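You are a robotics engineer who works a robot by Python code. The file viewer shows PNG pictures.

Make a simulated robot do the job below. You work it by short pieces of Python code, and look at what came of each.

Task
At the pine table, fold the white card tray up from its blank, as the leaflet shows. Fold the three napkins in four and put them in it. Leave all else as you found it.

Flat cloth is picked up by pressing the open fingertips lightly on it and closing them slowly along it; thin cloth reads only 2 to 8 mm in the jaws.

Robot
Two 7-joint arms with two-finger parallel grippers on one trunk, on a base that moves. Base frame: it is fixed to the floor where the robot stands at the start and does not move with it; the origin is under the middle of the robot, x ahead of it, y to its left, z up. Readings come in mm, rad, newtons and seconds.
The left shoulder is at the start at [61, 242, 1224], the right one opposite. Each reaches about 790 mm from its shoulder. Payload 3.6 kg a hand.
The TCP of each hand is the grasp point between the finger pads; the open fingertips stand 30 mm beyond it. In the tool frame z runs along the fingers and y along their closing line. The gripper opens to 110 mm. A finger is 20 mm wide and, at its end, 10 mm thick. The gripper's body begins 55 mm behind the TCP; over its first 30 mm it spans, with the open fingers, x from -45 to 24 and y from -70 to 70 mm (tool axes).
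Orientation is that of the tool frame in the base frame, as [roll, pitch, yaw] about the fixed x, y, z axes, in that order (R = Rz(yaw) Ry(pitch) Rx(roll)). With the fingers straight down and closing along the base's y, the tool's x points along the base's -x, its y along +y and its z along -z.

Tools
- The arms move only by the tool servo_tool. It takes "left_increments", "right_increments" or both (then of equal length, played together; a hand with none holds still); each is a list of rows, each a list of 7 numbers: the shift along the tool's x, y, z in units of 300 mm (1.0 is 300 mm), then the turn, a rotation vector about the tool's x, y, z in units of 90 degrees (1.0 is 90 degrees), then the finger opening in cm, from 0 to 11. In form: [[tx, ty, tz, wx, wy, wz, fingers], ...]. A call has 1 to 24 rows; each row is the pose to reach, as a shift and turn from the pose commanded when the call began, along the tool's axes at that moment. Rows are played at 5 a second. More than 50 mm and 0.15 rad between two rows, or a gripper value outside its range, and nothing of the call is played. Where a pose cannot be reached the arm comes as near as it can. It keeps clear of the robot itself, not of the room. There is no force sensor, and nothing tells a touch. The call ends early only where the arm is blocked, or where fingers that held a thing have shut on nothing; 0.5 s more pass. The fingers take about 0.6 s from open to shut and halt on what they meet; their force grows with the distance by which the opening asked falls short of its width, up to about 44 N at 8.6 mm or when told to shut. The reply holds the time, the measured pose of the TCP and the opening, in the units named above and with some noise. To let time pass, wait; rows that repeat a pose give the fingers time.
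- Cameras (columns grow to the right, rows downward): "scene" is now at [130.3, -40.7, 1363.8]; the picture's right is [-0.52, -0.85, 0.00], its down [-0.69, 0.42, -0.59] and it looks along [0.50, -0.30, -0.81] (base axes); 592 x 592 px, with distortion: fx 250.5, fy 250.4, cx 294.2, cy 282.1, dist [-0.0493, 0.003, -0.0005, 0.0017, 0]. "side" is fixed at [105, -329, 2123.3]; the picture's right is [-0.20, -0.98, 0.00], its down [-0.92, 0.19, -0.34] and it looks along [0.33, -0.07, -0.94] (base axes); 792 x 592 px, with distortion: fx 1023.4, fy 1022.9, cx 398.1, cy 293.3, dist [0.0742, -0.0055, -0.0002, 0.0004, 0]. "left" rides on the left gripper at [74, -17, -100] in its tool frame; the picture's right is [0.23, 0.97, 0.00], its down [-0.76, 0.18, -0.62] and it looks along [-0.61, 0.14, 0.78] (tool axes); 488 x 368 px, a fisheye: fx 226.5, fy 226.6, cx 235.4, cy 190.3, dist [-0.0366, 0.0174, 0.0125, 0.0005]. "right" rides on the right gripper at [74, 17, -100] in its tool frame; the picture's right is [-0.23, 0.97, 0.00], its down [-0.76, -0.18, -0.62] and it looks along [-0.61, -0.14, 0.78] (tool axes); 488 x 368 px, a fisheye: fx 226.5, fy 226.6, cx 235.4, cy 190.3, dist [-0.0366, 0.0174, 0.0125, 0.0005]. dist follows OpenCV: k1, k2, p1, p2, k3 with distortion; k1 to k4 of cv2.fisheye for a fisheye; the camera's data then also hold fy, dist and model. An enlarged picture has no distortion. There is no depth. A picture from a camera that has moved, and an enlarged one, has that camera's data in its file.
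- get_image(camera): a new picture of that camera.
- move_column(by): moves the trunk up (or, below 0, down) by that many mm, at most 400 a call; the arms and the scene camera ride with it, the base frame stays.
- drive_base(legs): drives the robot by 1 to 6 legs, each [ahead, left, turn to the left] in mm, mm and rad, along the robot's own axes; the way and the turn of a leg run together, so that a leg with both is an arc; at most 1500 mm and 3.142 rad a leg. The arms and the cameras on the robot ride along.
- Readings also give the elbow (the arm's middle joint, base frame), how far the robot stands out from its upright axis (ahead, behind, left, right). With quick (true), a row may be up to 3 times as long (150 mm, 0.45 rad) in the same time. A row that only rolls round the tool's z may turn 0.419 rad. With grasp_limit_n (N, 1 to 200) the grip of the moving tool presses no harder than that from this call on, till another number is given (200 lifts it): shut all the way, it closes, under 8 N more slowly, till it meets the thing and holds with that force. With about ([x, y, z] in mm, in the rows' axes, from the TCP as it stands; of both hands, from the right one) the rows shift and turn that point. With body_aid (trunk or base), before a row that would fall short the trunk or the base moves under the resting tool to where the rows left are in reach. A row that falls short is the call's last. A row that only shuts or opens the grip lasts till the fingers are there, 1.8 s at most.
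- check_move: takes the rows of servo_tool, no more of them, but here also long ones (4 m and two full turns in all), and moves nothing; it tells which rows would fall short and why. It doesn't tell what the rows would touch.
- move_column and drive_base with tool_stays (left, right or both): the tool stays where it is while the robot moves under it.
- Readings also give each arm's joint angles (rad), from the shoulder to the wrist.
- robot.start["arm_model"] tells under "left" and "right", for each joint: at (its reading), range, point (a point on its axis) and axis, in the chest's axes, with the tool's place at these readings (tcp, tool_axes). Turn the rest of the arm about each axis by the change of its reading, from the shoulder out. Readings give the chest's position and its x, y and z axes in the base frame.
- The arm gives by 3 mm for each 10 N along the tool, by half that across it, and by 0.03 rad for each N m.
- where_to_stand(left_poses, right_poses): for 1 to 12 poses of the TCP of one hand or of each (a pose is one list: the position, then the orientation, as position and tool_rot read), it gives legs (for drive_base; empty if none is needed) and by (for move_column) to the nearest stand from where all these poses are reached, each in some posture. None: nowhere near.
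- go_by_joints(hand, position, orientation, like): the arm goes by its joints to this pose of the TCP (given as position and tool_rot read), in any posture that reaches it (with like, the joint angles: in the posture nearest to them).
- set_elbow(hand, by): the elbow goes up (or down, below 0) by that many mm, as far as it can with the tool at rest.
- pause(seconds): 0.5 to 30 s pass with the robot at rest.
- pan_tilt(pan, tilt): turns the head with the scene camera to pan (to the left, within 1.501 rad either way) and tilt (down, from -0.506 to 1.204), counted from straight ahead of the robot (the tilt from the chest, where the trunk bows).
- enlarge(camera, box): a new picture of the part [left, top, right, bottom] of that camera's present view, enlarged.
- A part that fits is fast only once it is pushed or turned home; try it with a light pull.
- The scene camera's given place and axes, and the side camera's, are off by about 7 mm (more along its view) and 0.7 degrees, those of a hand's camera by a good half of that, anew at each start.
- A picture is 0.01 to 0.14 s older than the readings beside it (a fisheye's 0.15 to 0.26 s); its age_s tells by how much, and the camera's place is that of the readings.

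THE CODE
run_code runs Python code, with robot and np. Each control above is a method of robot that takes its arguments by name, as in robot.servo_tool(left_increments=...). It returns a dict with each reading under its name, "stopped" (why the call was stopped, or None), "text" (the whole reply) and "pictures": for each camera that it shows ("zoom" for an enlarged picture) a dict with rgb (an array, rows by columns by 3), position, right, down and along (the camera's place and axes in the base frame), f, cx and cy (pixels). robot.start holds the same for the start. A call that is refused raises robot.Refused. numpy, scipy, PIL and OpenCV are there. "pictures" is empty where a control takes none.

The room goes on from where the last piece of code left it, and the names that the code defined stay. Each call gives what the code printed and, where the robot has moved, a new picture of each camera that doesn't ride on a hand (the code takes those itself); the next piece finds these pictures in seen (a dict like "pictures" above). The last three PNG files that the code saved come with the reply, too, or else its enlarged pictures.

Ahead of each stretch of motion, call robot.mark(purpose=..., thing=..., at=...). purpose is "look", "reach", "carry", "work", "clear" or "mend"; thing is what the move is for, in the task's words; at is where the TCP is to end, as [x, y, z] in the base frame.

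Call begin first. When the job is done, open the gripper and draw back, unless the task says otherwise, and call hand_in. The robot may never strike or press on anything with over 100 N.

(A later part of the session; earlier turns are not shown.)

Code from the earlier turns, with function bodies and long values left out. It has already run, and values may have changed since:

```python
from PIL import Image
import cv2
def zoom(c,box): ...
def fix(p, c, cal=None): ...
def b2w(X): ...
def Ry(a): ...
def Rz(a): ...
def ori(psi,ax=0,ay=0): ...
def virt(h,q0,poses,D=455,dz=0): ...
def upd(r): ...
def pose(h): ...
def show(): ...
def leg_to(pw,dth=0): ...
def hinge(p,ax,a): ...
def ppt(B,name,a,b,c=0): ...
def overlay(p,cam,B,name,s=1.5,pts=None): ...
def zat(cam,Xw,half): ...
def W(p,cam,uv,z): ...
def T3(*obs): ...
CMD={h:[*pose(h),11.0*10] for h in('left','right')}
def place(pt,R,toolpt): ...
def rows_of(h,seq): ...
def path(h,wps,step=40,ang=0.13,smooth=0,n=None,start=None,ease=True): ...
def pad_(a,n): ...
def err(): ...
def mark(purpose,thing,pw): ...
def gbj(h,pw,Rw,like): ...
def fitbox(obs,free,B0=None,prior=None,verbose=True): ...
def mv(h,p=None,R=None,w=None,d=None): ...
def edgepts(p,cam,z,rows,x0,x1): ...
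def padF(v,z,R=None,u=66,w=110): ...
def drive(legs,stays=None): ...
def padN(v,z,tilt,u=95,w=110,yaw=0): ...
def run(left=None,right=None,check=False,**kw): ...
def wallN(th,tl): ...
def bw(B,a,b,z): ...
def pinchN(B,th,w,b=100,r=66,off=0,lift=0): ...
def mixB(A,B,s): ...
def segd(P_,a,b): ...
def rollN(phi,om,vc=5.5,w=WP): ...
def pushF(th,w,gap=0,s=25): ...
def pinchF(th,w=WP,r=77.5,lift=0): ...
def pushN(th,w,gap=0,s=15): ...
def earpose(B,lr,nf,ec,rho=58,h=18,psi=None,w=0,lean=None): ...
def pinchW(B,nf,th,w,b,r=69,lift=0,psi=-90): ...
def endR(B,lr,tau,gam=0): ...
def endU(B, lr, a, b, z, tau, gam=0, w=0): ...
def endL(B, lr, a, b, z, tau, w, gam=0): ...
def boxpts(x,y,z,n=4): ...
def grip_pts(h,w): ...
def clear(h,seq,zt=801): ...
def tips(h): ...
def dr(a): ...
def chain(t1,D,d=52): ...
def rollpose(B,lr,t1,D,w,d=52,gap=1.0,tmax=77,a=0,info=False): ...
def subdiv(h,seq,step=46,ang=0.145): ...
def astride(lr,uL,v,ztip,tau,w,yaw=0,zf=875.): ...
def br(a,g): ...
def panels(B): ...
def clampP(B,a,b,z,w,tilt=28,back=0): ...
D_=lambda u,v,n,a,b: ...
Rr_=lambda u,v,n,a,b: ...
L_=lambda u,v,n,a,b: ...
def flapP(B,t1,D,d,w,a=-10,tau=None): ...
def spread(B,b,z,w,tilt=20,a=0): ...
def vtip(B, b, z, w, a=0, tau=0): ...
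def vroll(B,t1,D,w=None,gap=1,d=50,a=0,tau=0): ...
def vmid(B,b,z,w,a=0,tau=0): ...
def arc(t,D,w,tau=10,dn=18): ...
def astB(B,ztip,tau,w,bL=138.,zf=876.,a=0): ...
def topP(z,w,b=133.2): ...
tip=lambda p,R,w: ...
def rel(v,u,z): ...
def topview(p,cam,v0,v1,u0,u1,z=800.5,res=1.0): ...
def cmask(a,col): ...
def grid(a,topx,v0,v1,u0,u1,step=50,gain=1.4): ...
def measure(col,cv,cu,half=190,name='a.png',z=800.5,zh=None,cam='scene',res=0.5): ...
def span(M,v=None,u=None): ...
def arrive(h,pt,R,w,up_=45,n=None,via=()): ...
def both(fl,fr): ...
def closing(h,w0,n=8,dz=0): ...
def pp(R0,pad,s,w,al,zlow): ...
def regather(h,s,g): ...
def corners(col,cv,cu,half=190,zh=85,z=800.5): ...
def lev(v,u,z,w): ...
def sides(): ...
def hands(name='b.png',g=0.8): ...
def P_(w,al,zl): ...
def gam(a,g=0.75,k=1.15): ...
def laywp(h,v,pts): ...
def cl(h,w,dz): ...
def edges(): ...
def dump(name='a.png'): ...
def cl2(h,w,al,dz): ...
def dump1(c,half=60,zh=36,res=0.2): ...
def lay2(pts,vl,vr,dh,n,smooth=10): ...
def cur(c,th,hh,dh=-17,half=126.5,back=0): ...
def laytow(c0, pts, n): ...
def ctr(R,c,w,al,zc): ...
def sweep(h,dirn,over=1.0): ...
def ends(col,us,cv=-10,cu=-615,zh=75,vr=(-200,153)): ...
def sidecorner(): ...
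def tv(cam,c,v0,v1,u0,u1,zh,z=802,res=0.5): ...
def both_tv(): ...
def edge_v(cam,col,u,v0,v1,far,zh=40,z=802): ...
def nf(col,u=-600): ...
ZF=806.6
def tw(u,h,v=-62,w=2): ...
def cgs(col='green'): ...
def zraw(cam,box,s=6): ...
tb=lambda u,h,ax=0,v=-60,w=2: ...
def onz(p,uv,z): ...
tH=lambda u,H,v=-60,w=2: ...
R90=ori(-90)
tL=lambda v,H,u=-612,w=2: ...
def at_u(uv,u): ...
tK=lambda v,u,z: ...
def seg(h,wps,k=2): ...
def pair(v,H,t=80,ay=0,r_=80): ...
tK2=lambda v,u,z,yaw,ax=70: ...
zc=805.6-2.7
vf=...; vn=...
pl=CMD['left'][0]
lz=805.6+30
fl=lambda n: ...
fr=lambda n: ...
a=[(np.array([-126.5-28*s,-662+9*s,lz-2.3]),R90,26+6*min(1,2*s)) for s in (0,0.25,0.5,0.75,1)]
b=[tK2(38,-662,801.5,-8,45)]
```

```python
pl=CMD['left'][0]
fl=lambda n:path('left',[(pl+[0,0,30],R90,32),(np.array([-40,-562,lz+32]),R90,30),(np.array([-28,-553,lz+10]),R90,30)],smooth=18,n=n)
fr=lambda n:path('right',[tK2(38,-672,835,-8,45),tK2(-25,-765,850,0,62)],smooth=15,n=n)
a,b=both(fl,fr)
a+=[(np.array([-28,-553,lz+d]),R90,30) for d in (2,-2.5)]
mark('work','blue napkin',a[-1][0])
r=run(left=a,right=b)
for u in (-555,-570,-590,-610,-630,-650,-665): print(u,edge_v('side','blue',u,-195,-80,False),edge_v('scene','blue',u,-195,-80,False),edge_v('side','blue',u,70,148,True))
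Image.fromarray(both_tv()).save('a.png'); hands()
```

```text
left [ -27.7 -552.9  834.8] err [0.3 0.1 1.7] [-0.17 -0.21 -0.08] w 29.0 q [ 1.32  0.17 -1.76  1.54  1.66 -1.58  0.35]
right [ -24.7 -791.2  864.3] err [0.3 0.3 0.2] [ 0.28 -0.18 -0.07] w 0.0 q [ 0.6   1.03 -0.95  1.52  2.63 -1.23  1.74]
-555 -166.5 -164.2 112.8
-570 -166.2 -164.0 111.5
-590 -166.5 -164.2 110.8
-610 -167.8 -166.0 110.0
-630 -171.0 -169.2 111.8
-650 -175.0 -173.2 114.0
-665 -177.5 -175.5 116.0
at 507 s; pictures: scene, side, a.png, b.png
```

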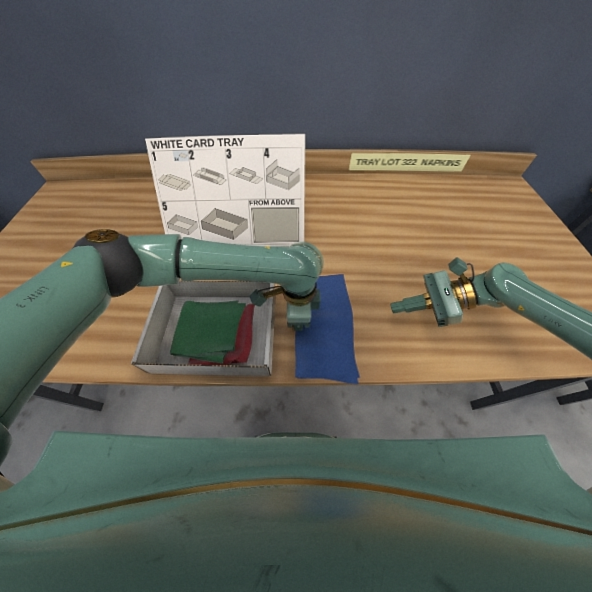

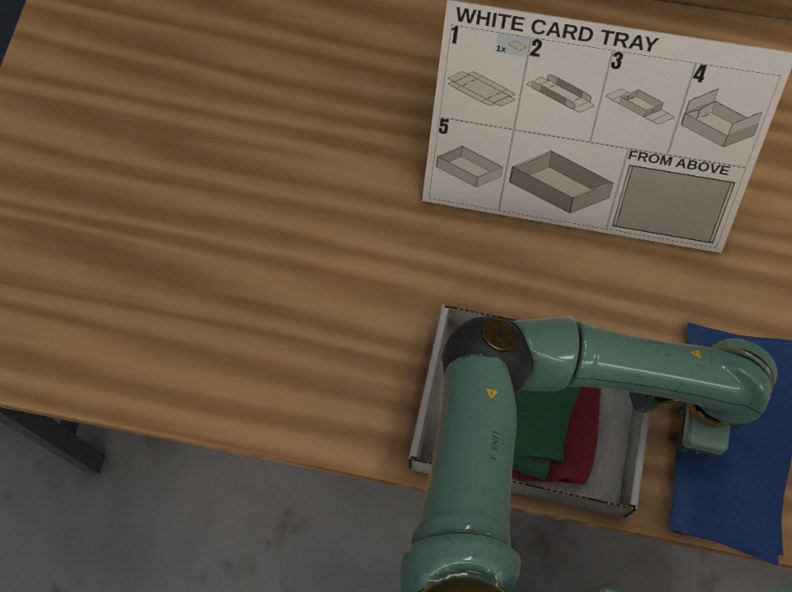

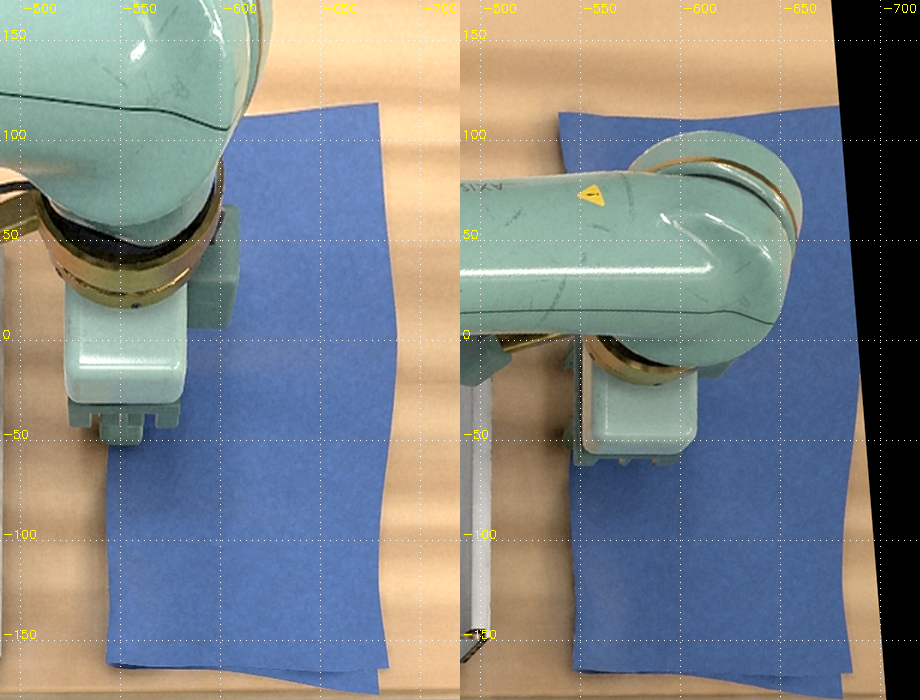

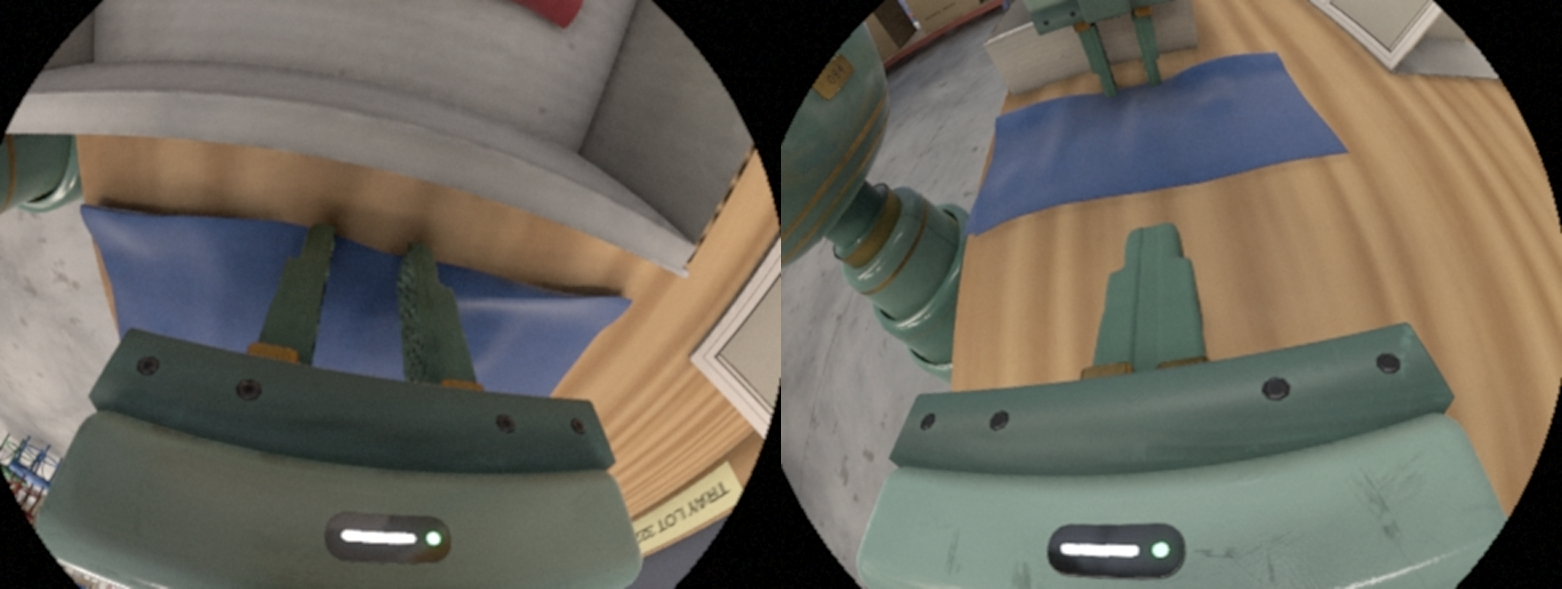

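```python
R2=ori(-89.5); u2=-607.; vn=-61.
def gp(w,d=-2.9): return ctr(R2,np.array([vn+w/2,u2]),w,0.0,805.6+d)
pl=CMD['left'][0]
w1=gp(70,6)
s=path('left',[(pl+[0,-3,24],R2,45),(w1[0]+[0,5,20],R2,70),w1],smooth=12,n=6)+[gp(70,1),gp(70)]
mark('reach','blue napkin',s[-1][0])
r=run(left=s)
def rep():
    print([(edge_v('scene','blue',u,-195,-80,False),edge_v('side','blue',u,40,148,True)) for u in (-560,-600,-650)])
rep()
mark('work','blue napkin',gp(3)[0])
r=run(left=[gp(w) for w in (65,60,55,50,45,40)],grasp_limit_n=7.5); rep()
Image.fromarray(both_tv()).save('a.png'); hands()
```

```text
left [ -25.9 -607.   834.6] err [0.1 0.  1.9] [-0.23 -0.32 -0.18] w 70.0 q [ 1.31 -0.01 -1.75  1.36  1.69 -1.59  0.35]
right [ -24.7 -791.1  864.5] err [0.3 0.4 0.4] [ 0.28 -0.18 -0.07] w 0.0 q [ 0.6   1.03 -0.95  1.52  2.63 -1.23  1.74]
[(np.float64(-164.5), np.float64(112.2)), (np.float64(-165.0), np.float64(110.2)), (np.float64(-173.2), np.float64(114.2))]
left [ -40.2 -606.9  834.7] err [0.8 0.1 2. ] [-0.29 -0.09 -0.18] w 43.6 q [ 1.3   0.   -1.76  1.42  1.68 -1.59  0.4 ]
right [ -24.5 -791.1  864.3] err [0.5 0.4 0.2] [ 0.28 -0.15 -0.02] w 0.0 q [ 0.6   1.03 -0.95  1.52  2.63 -1.23  1.74]
[(np.float64(-168.0), np.float64(85.8)), (np.float64(-168.5), np.float64(84.0)), (np.float64(-176.8), np.float64(86.8))]
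at 511 s; pictures: scene, side, a.png, b.png
```

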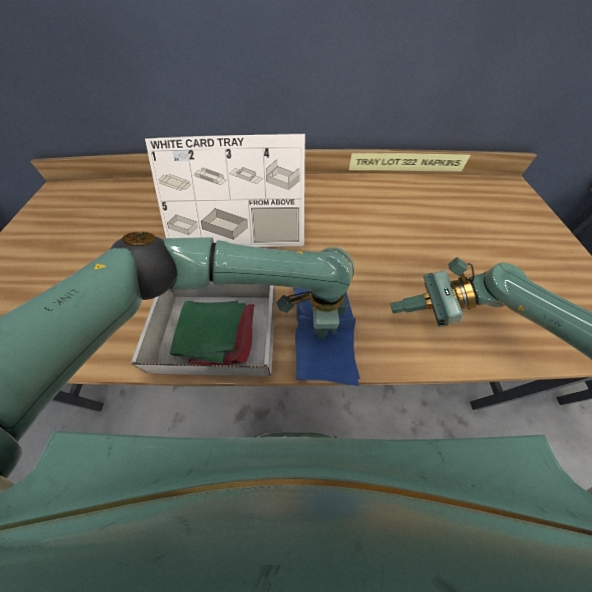

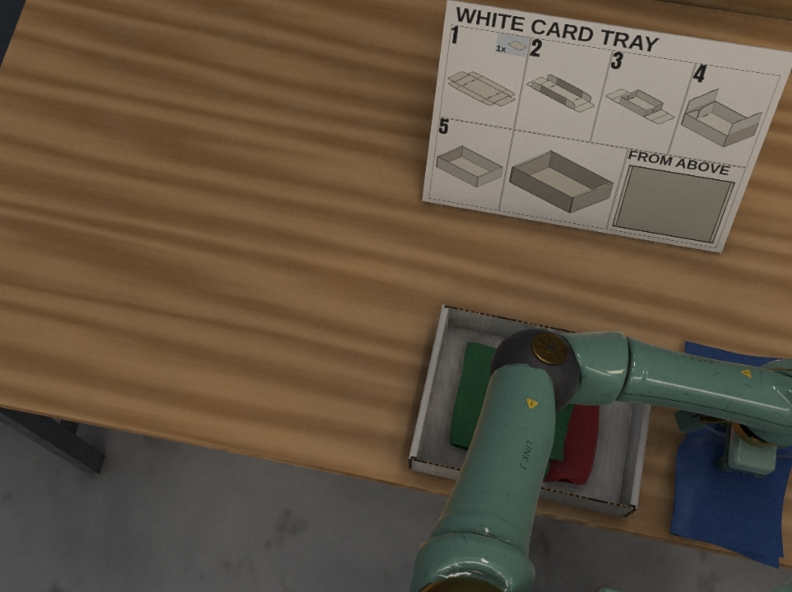

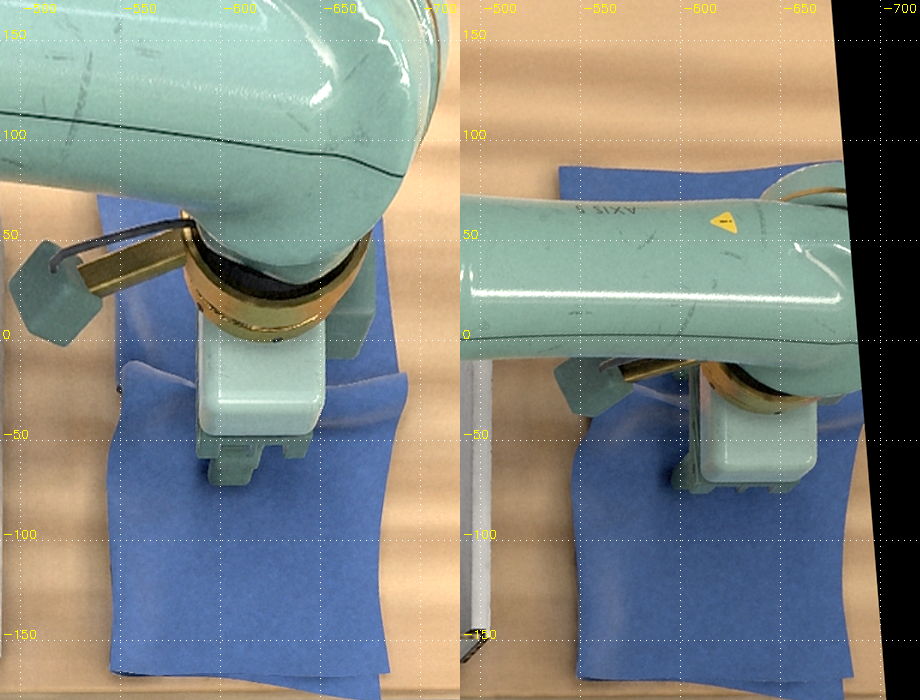

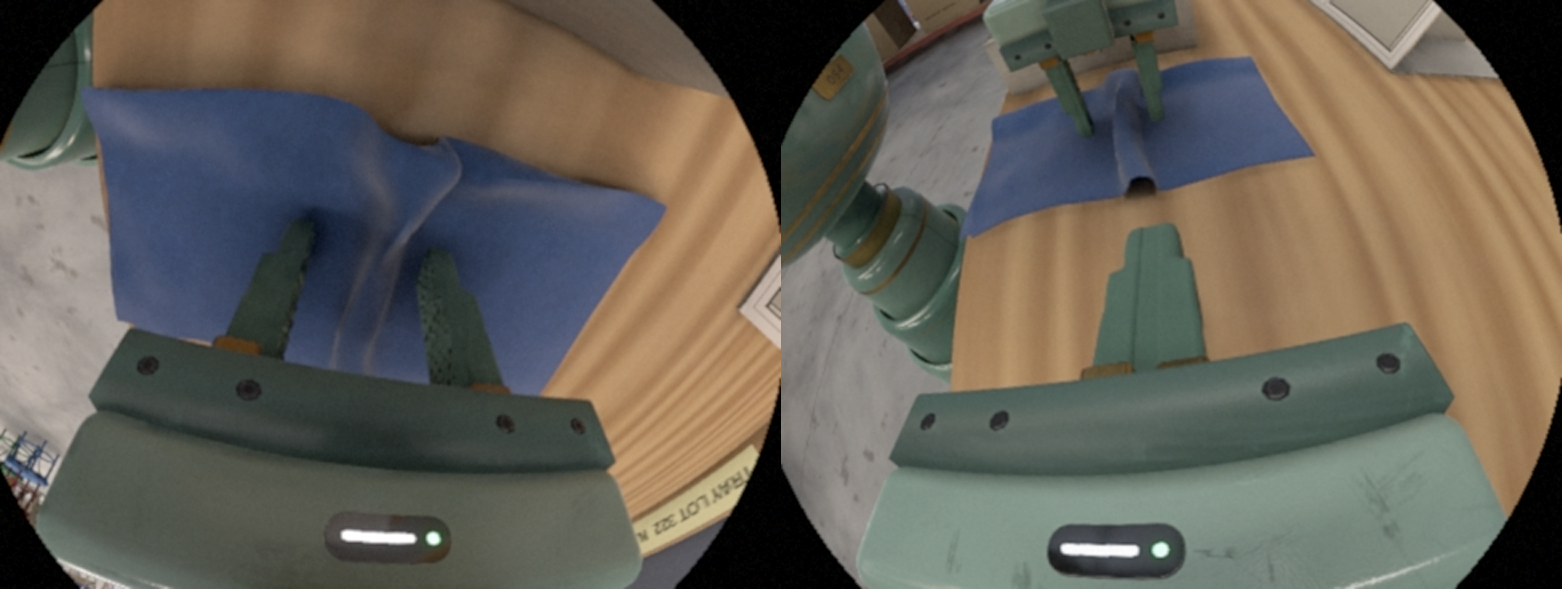

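```python
vn=-60.
r=run(left=[gp(w) for w in (36,31,26,21)]); rep()
zr=zoom('right',[175,25,275,135]); Image.fromarray(gam(zr['rgb'])).save('c.png')
Image.fromarray(both_tv()).save('a.png'); hands()
```

```text
left [ -49.4 -606.7  834.6] err [0.1 0.3 1.9] [-0.29 -0.21 -0.23] w 20.8 q [ 1.3   0.01 -1.77  1.46  1.67 -1.59  0.44]
right [ -24.5 -791.1  864.3] err [0.5 0.4 0.2] [ 0.28 -0.15 -0.02] w 0.0 q [ 0.6   1.03 -0.95  1.52  2.63 -1.23  1.74]
[(np.float64(-165.2), np.float64(65.8)), (np.float64(-167.5), np.float64(64.5)), (np.float64(-177.8), None)]
at 512 s; pictures: scene, side, c.png, a.png, b.png
```

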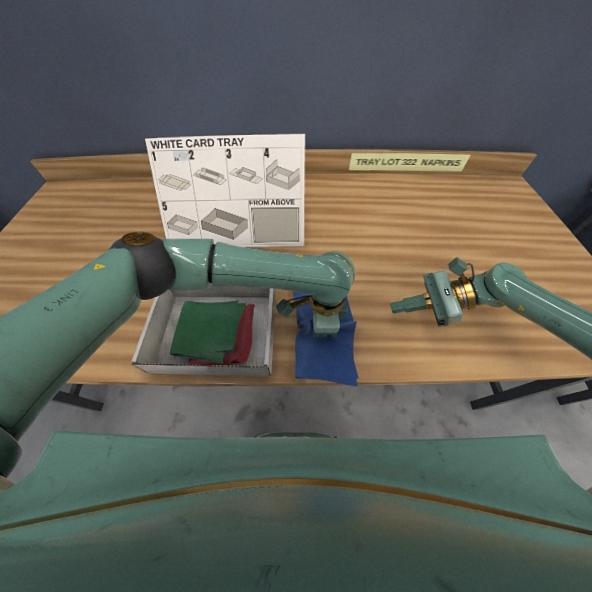

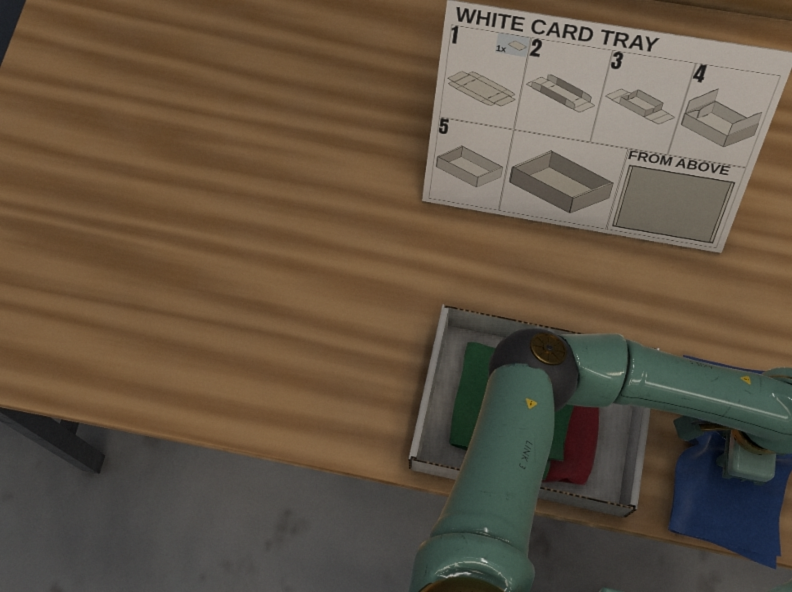

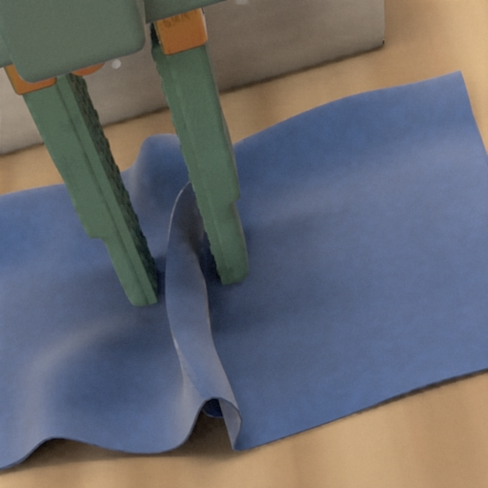

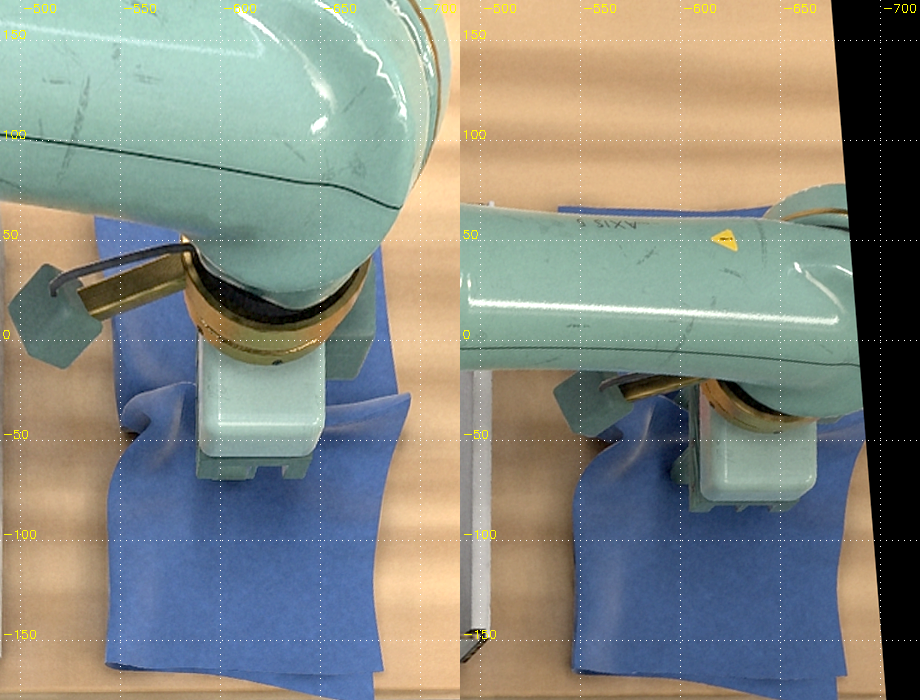

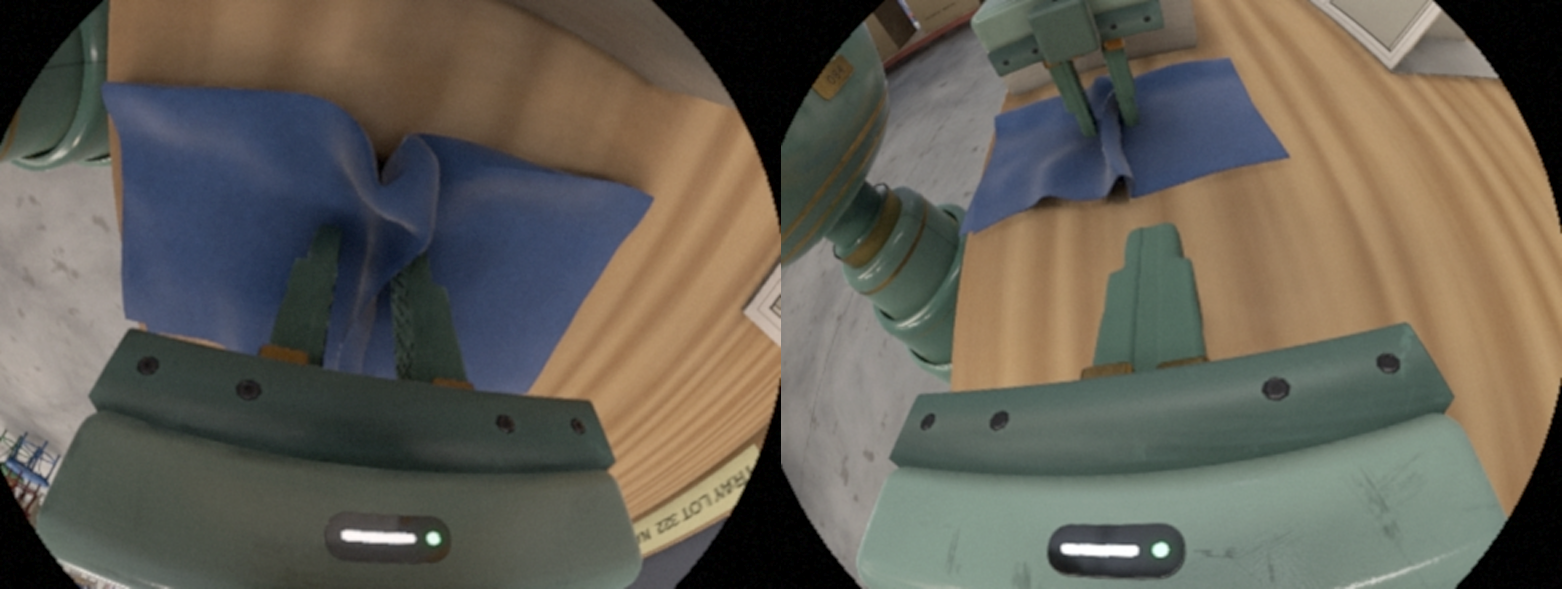

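```python
c=np.array([vn+10.5+1,u2])
r=run(left=[ctr(R2,c,21,0.0,805.6+0.2)]+[ctr(R2,c,w,0.0,805.6+0.6) for w in (10,2,2)],grasp_limit_n=20); rep()
zr=zoom('right',[175,25,275,135]); Image.fromarray(gam(zr['rgb'])).save('c.png')
Image.fromarray(both_tv()).save('a.png'); hands()
```

```text
left [ -48.9 -607.   836.8] err [-0.4  0.   0.6] [-0.17 -0.09  0.17] w 2.6 q [ 1.31  0.01 -1.77  1.46  1.68 -1.6   0.44]
right [ -24.4 -791.1  864.3] err [0.6 0.4 0.2] [ 0.28 -0.15 -0.02] w 0.0 q [ 0.6   1.03 -0.95  1.52  2.63 -1.23  1.74]
[(np.float64(-166.8), None), (np.float64(-171.8), None), (np.float64(-186.0), None)]
at 514 s; pictures: scene, side, c.png, a.png, b.png
```

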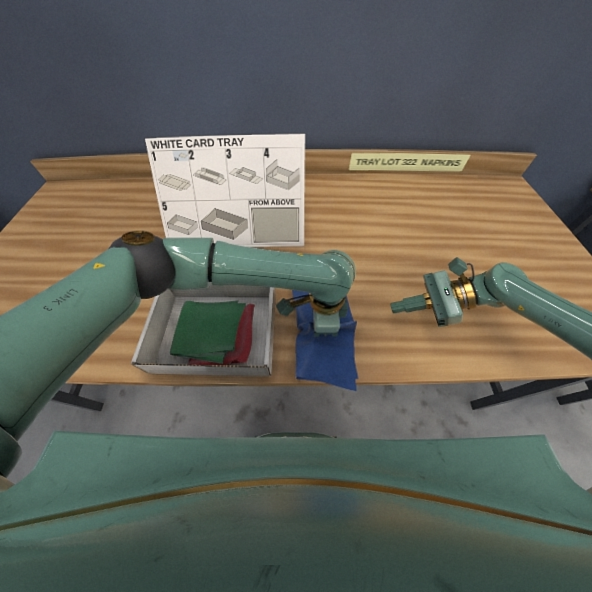

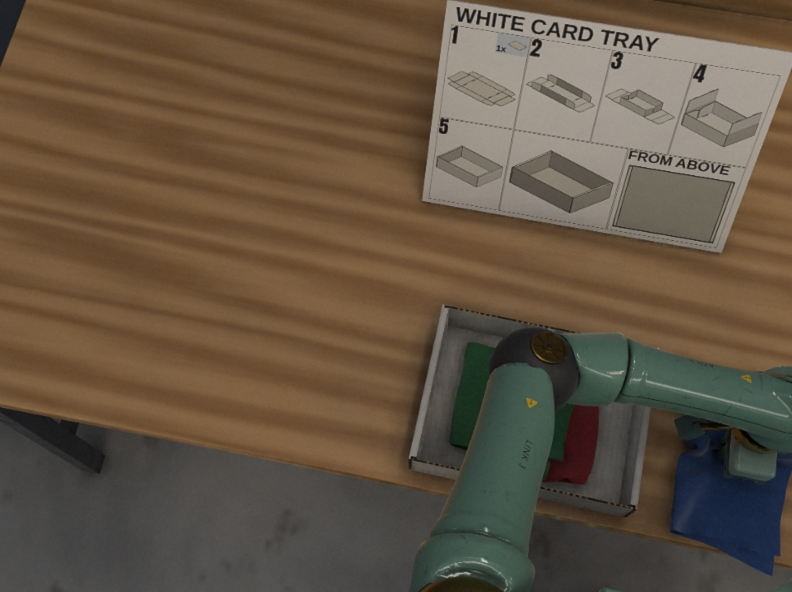

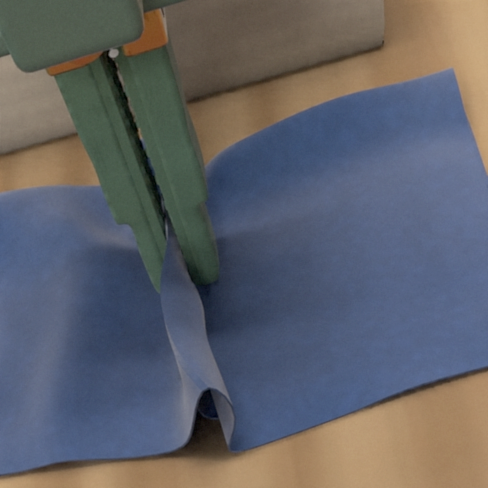

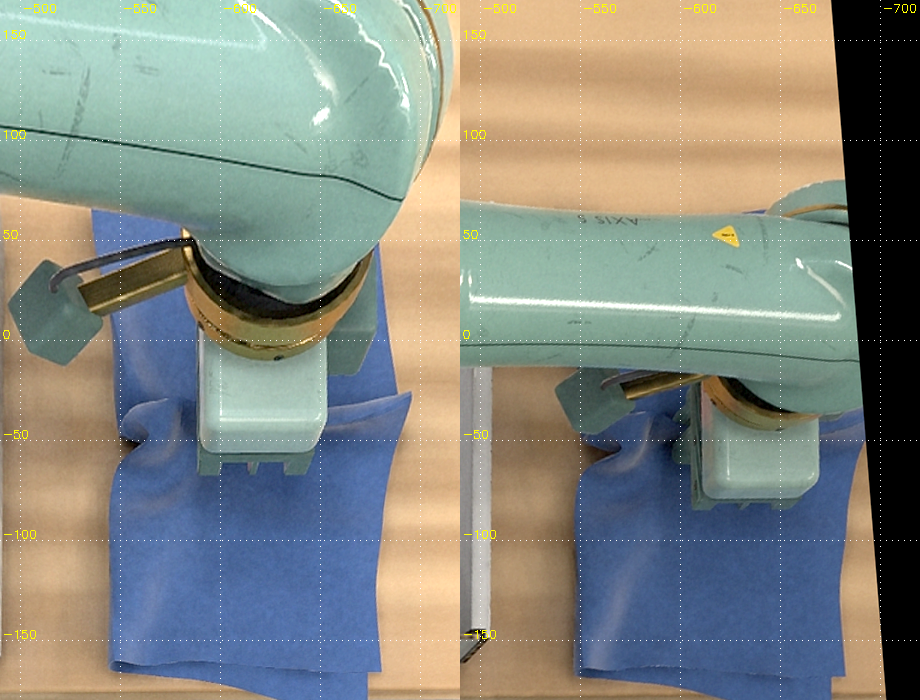

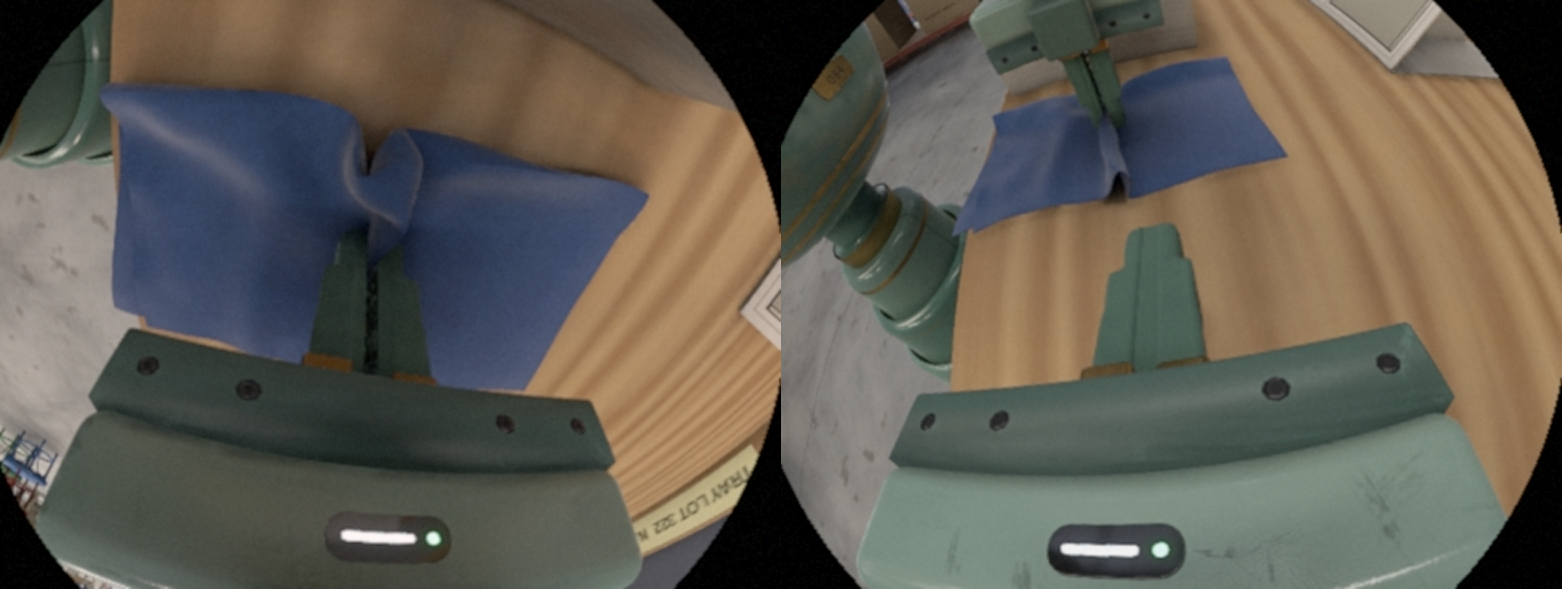

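```python
pl=CMD['left'][0]
a=path('left',[(pl+[8,0,160],R2,2)],n=10)
b=path('right',[tK2(-38,-770,905,0,72)],n=10)
mark('work','blue napkin',a[-1][0])
r=run(left=a,right=b)
z=zat('scene',[-40,-610,880],55); Image.fromarray(gam(z['rgb'])).save('c.png')
zl=zoom('left',[180,20,320,160]); zr=zoom('right',[140,0,320,180])
Image.fromarray(np.hstack([gam(zl['rgb']),gam(zr['rgb'])])).save('a.png'); hands()
```

```text
left [ -40.7 -606.4  996.6] err [-0.2  0.6  0.4] [-0.11 -0.04  0.05] w 2.6 q [ 1.65  0.04 -1.65  1.64  2.09 -1.8   0.6 ]
right [ -37.7 -798.4  914.2] err [ 0.3  0.2 -0.1] [-0.21  0.15 -0.3 ] w 0.0 q [ 0.43  1.05 -0.68  1.59  2.78 -1.36  1.78]
at 517 s; pictures: scene, side, c.png, a.png, b.png
```

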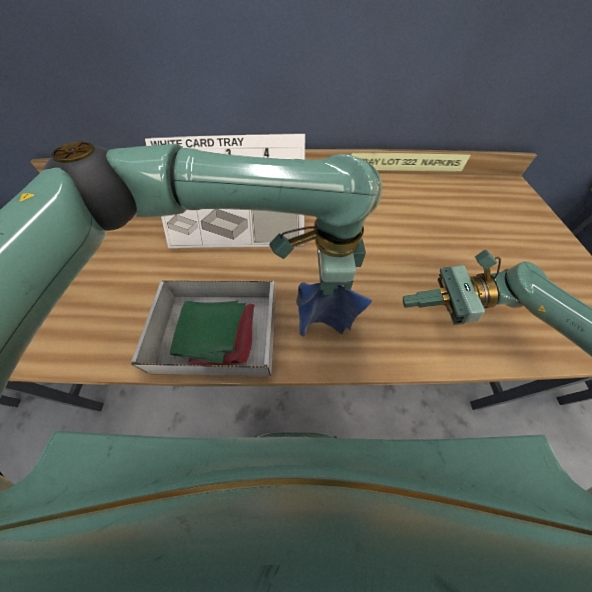

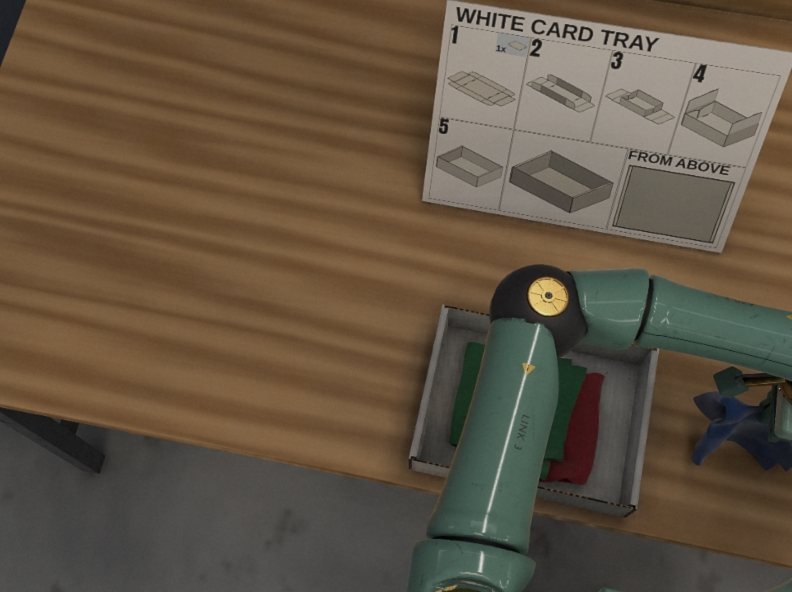

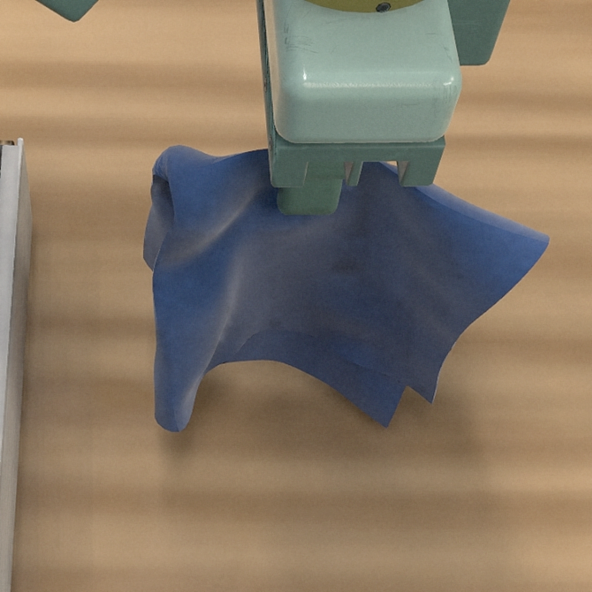

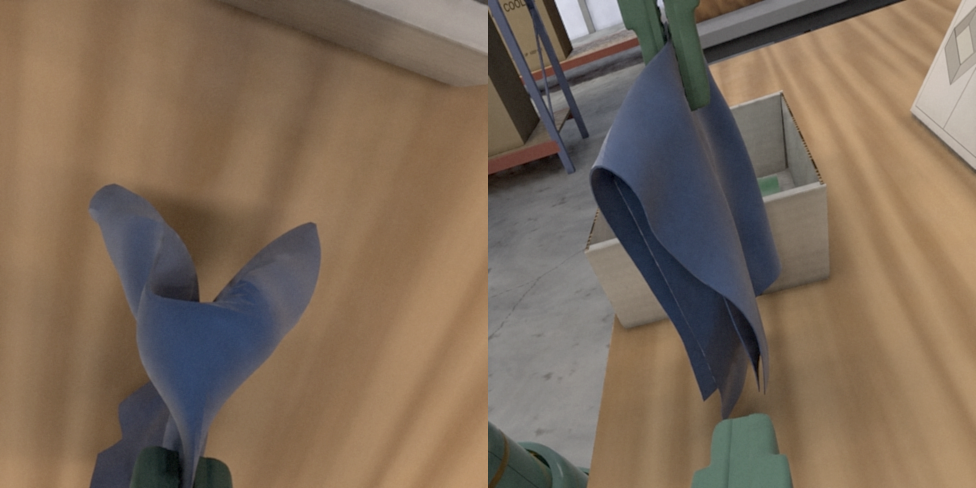

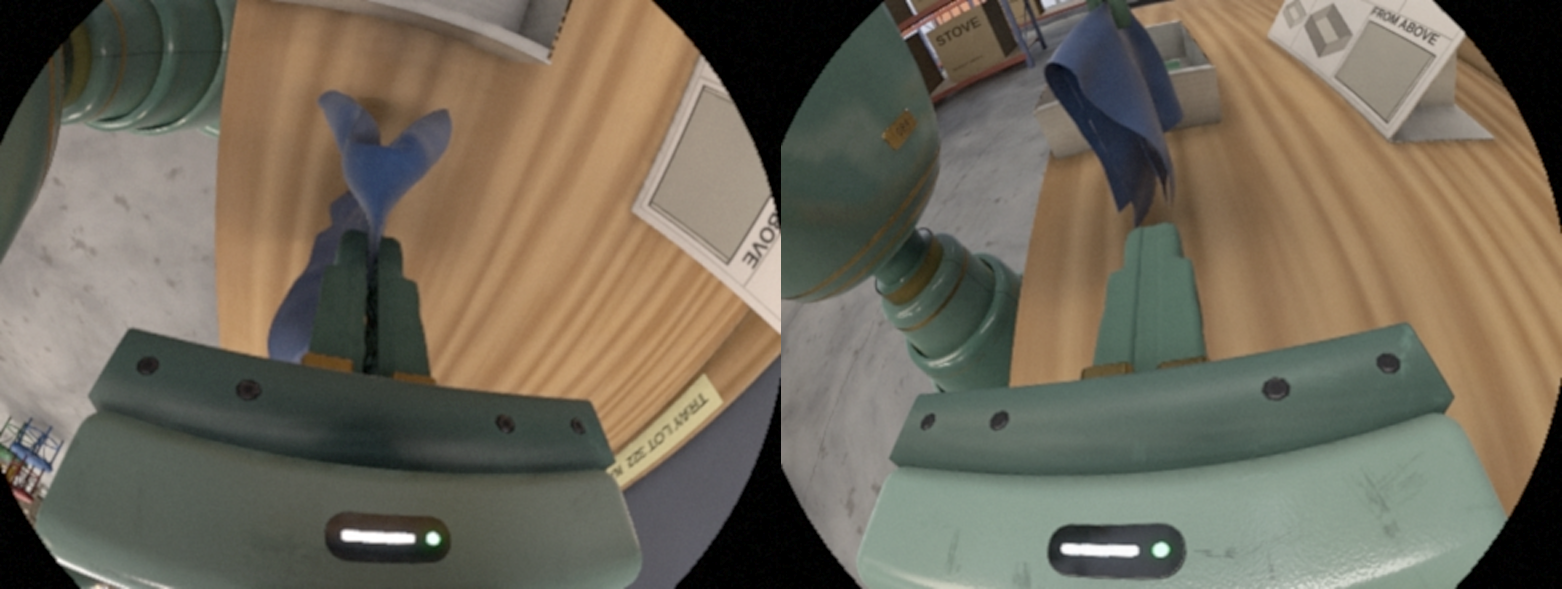

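```python
print('near up',T3((z,'scene',(433,403)),(zr,'right',(704-488,401))))
print('near low',T3((z,'scene',(387,428)),(zr,'right',(724-488,421))))
print('near BL',T3((z,'scene',(172,432)),(zl,'left',(100,190))))
print('far BL',T3((zr,'right',(757-488,294)),(zl,'left',(314,223))))
print('ridge free end',T3((z,'scene',(548,240)),(zr,'right',(596-488,168))))
pf=fix(zr,'right'); o=b2w(np.array(pf['position']))
for uv in ((765-488,394),(759-488,392)): print('far',[at_u(uv,u) for u in (-665,-675)])
zr2=zoom('right',[170,50,270,160]); Image.fromarray(cv2.resize(gam(zr2['rgb']),None,fx=1.6,fy=1.6,interpolation=cv2.INTER_CUBIC)).save('a.png')
```

```text
near up (array([ -71. , -668.9,  843.4]), [1.1, 1.1])
near low (array([ -67.2, -654.9,  809.5]), [0.5, 0.5])
near BL (array([ -84.1, -558.4,  846.9]), [0.0, 0.0])
far BL (array([ -15.3, -551.2,  839. ]), [14.7, 14.7])
ridge free end (array([ -68.9, -686.1,  970. ]), [2.8, 2.8])
far [array([ -34.2, -665. ,  834.1]), array([ -33.5, -675. ,  843. ])]
far [array([ -37.5, -665. ,  836.8]), array([ -36.7, -675. ,  845.5])]
at 517 s; pictures: a.png
```

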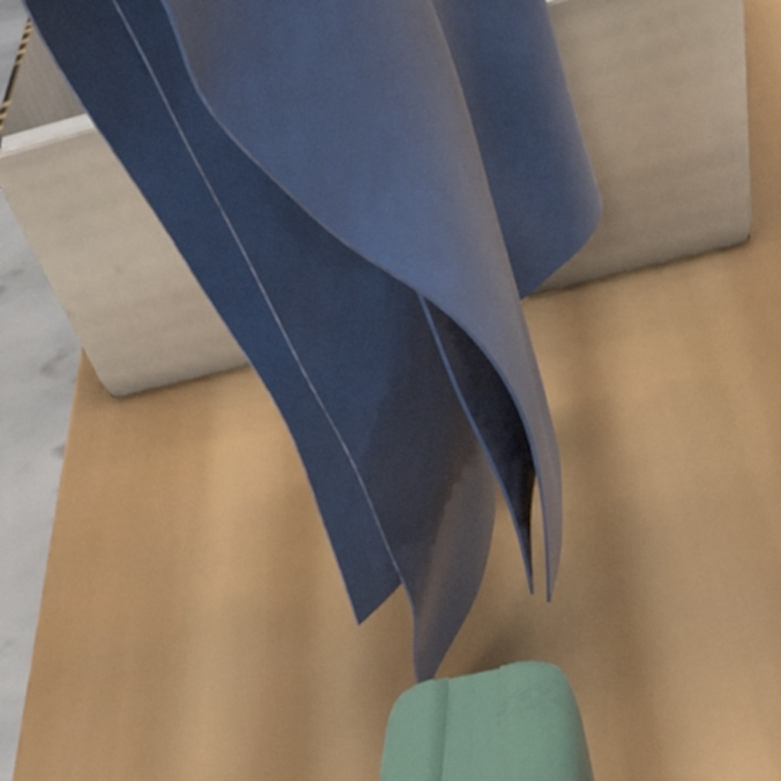

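```python
VB=-48
tb=lambda u,h,ax=0,v=VB,w=2: tip([v,u,ZF+h],ori(-180,ax),w)
wl=[(np.array([-41,-598,1068.]),ori(-100),2),(np.array([-45,-470,1078.]),ori(-145),2),(np.array([VB,-330,1055.]),ori(-180),2),tb(-264,188)]
wr=[(np.array([-50,-850,965.]),ori(-70,45),30),(np.array([-70,-860,1000.]),ori(-45,20),60)]
a,b=both(lambda n:path('left',wl,smooth=30,ang=0.14,n=n),lambda n:path('right',wr,smooth=30,n=n)); print(len(a))
mark('carry','blue napkin',a[-1][0])
r=run(left=a,right=b)
z=zat('scene',[-50,-280,880],60); Image.fromarray(gam(z['rgb'])).save('a.png')
zs=zat('side',[-50,-300,860],90); Image.fromarray(gam(zs['rgb'])).save('c.png'); 
zl=zoom('left',[180,30,330,180]); Image.fromarray(gam(zl['rgb'])).save('b.png')
```

```text
16
left [ -47.9 -262.8 1024.7] err [0.1 1.2 0.1] [-0.09  0.11  0.25] w 2.6 q [ 1.17  1.08 -0.99  2.18  2.26 -2.26 -1.31]
right [ -69.8 -859.6  999.9] err [ 0.2  0.4 -0.1] [-0.22 -0.37 -0.19] w 60.1 q [ 0.73  1.36 -0.67  2.15  2.17 -1.68  1.98]
at 523 s; pictures: scene, side, a.png, c.png, b.png
```

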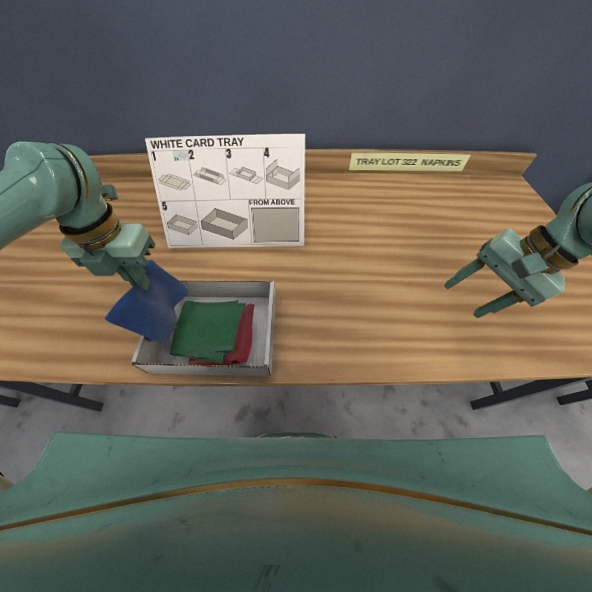

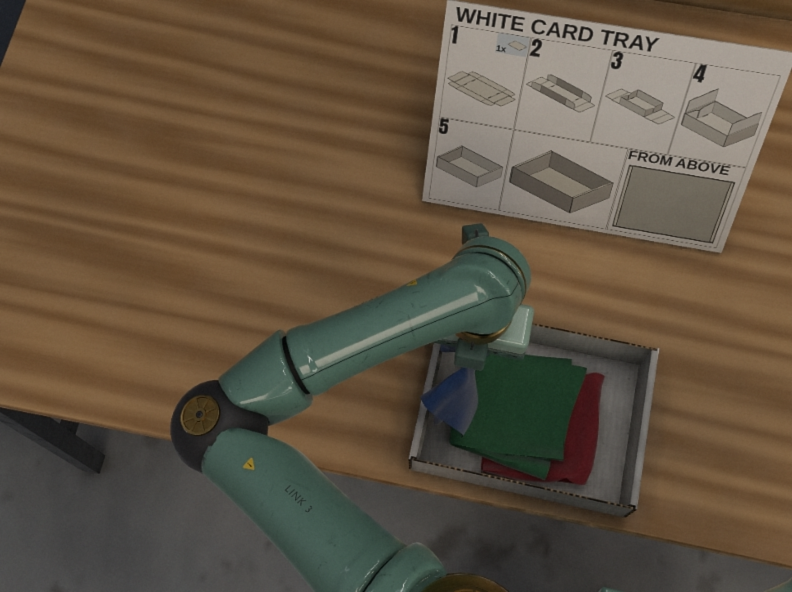

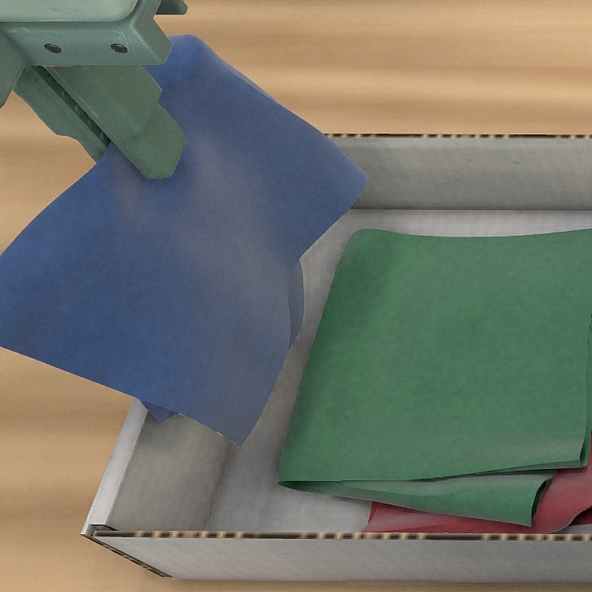

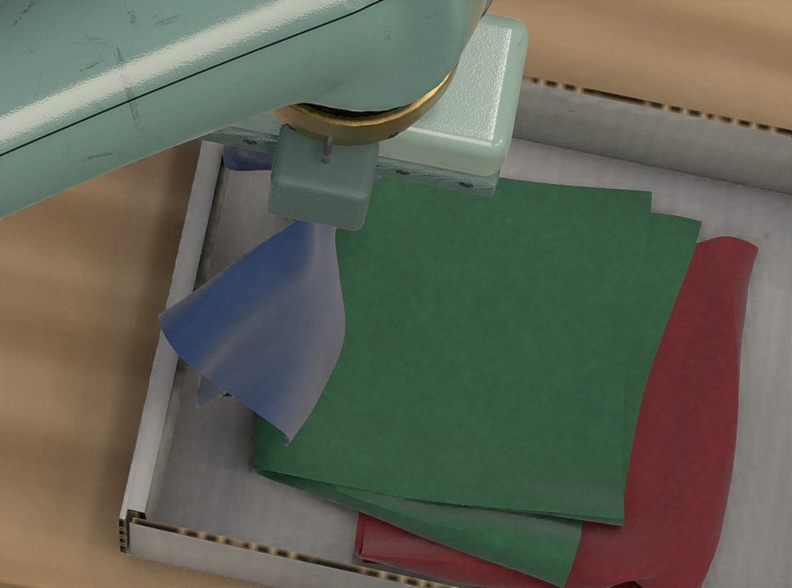

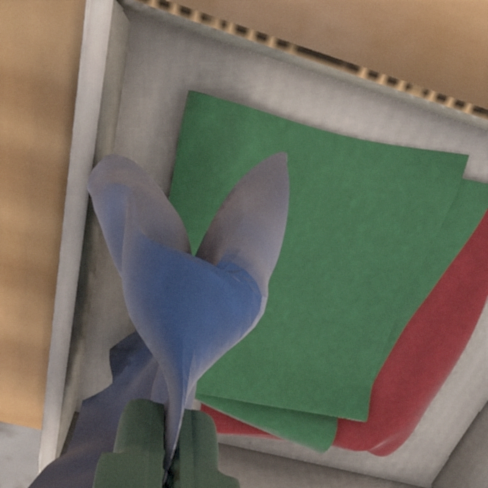

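```python
print('far BL',T3((z,'scene',(367,182)),(zl,'left',(285,153))))
print('far BR',T3((z,'scene',(240,446)),(zs,'side',(287,445))))
print('near upper BR',T3((z,'scene',(161,422)),(zs,'side',(197,408))))
print('near BL',T3((zs,'side',(224,160)),(zl,'left',(90,180))))
pg=fix(zl,'left'); print(W(zl,'left',(90,180),875))
```

```text
far BL (array([  14.8, -292.3,  878.1]), [1.4, 1.4])
far BR (array([-120.4, -268.6,  875.9]), [0.3, 0.3])
near upper BR (array([-112.8, -233.1,  880.1]), [1.4, 1.4])
near BL (array([ -12.1, -222.5,  867.9]), [0.8, 0.8])
[ -10.901 -222.379  875.   ]
at 523 s; pictures: none, as the robot has not moved
```

```python
a=path('left',[tb(-272,176),tb(-273,136),tb(-281,114),tb(-342,106)],step=22,smooth=10)
mark('carry','blue napkin',tb(-430,22)[0])
r=run(left=a)
z=zat('scene',[-50,-320,850],60); Image.fromarray(gam(z['rgb'])).save('a.png')
zs=zat('side',[-60,-330,850],100); Image.fromarray(gam(zs['rgb'])).save('c.png'); 
zl=zoom('left',[160,20,330,190]); Image.fromarray(gam(zl['rgb'])).save('b.png')
```

```text
left [ -48.2 -342.   941.9] err [-0.2 -0.  -0.7] [-0.09  0.11  0.25] w 2.6 q [ 1.    0.82 -1.08  2.13  1.95 -2.2  -1.21]
right [ -69.6 -859.8  999.6] err [ 0.4  0.2 -0.4] [-0.14 -0.28 -0.19] w 60.1 q [ 0.73  1.35 -0.67  2.14  2.17 -1.68  1.98]
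at 526 s; pictures: scene, side, a.png, c.png, b.png
```

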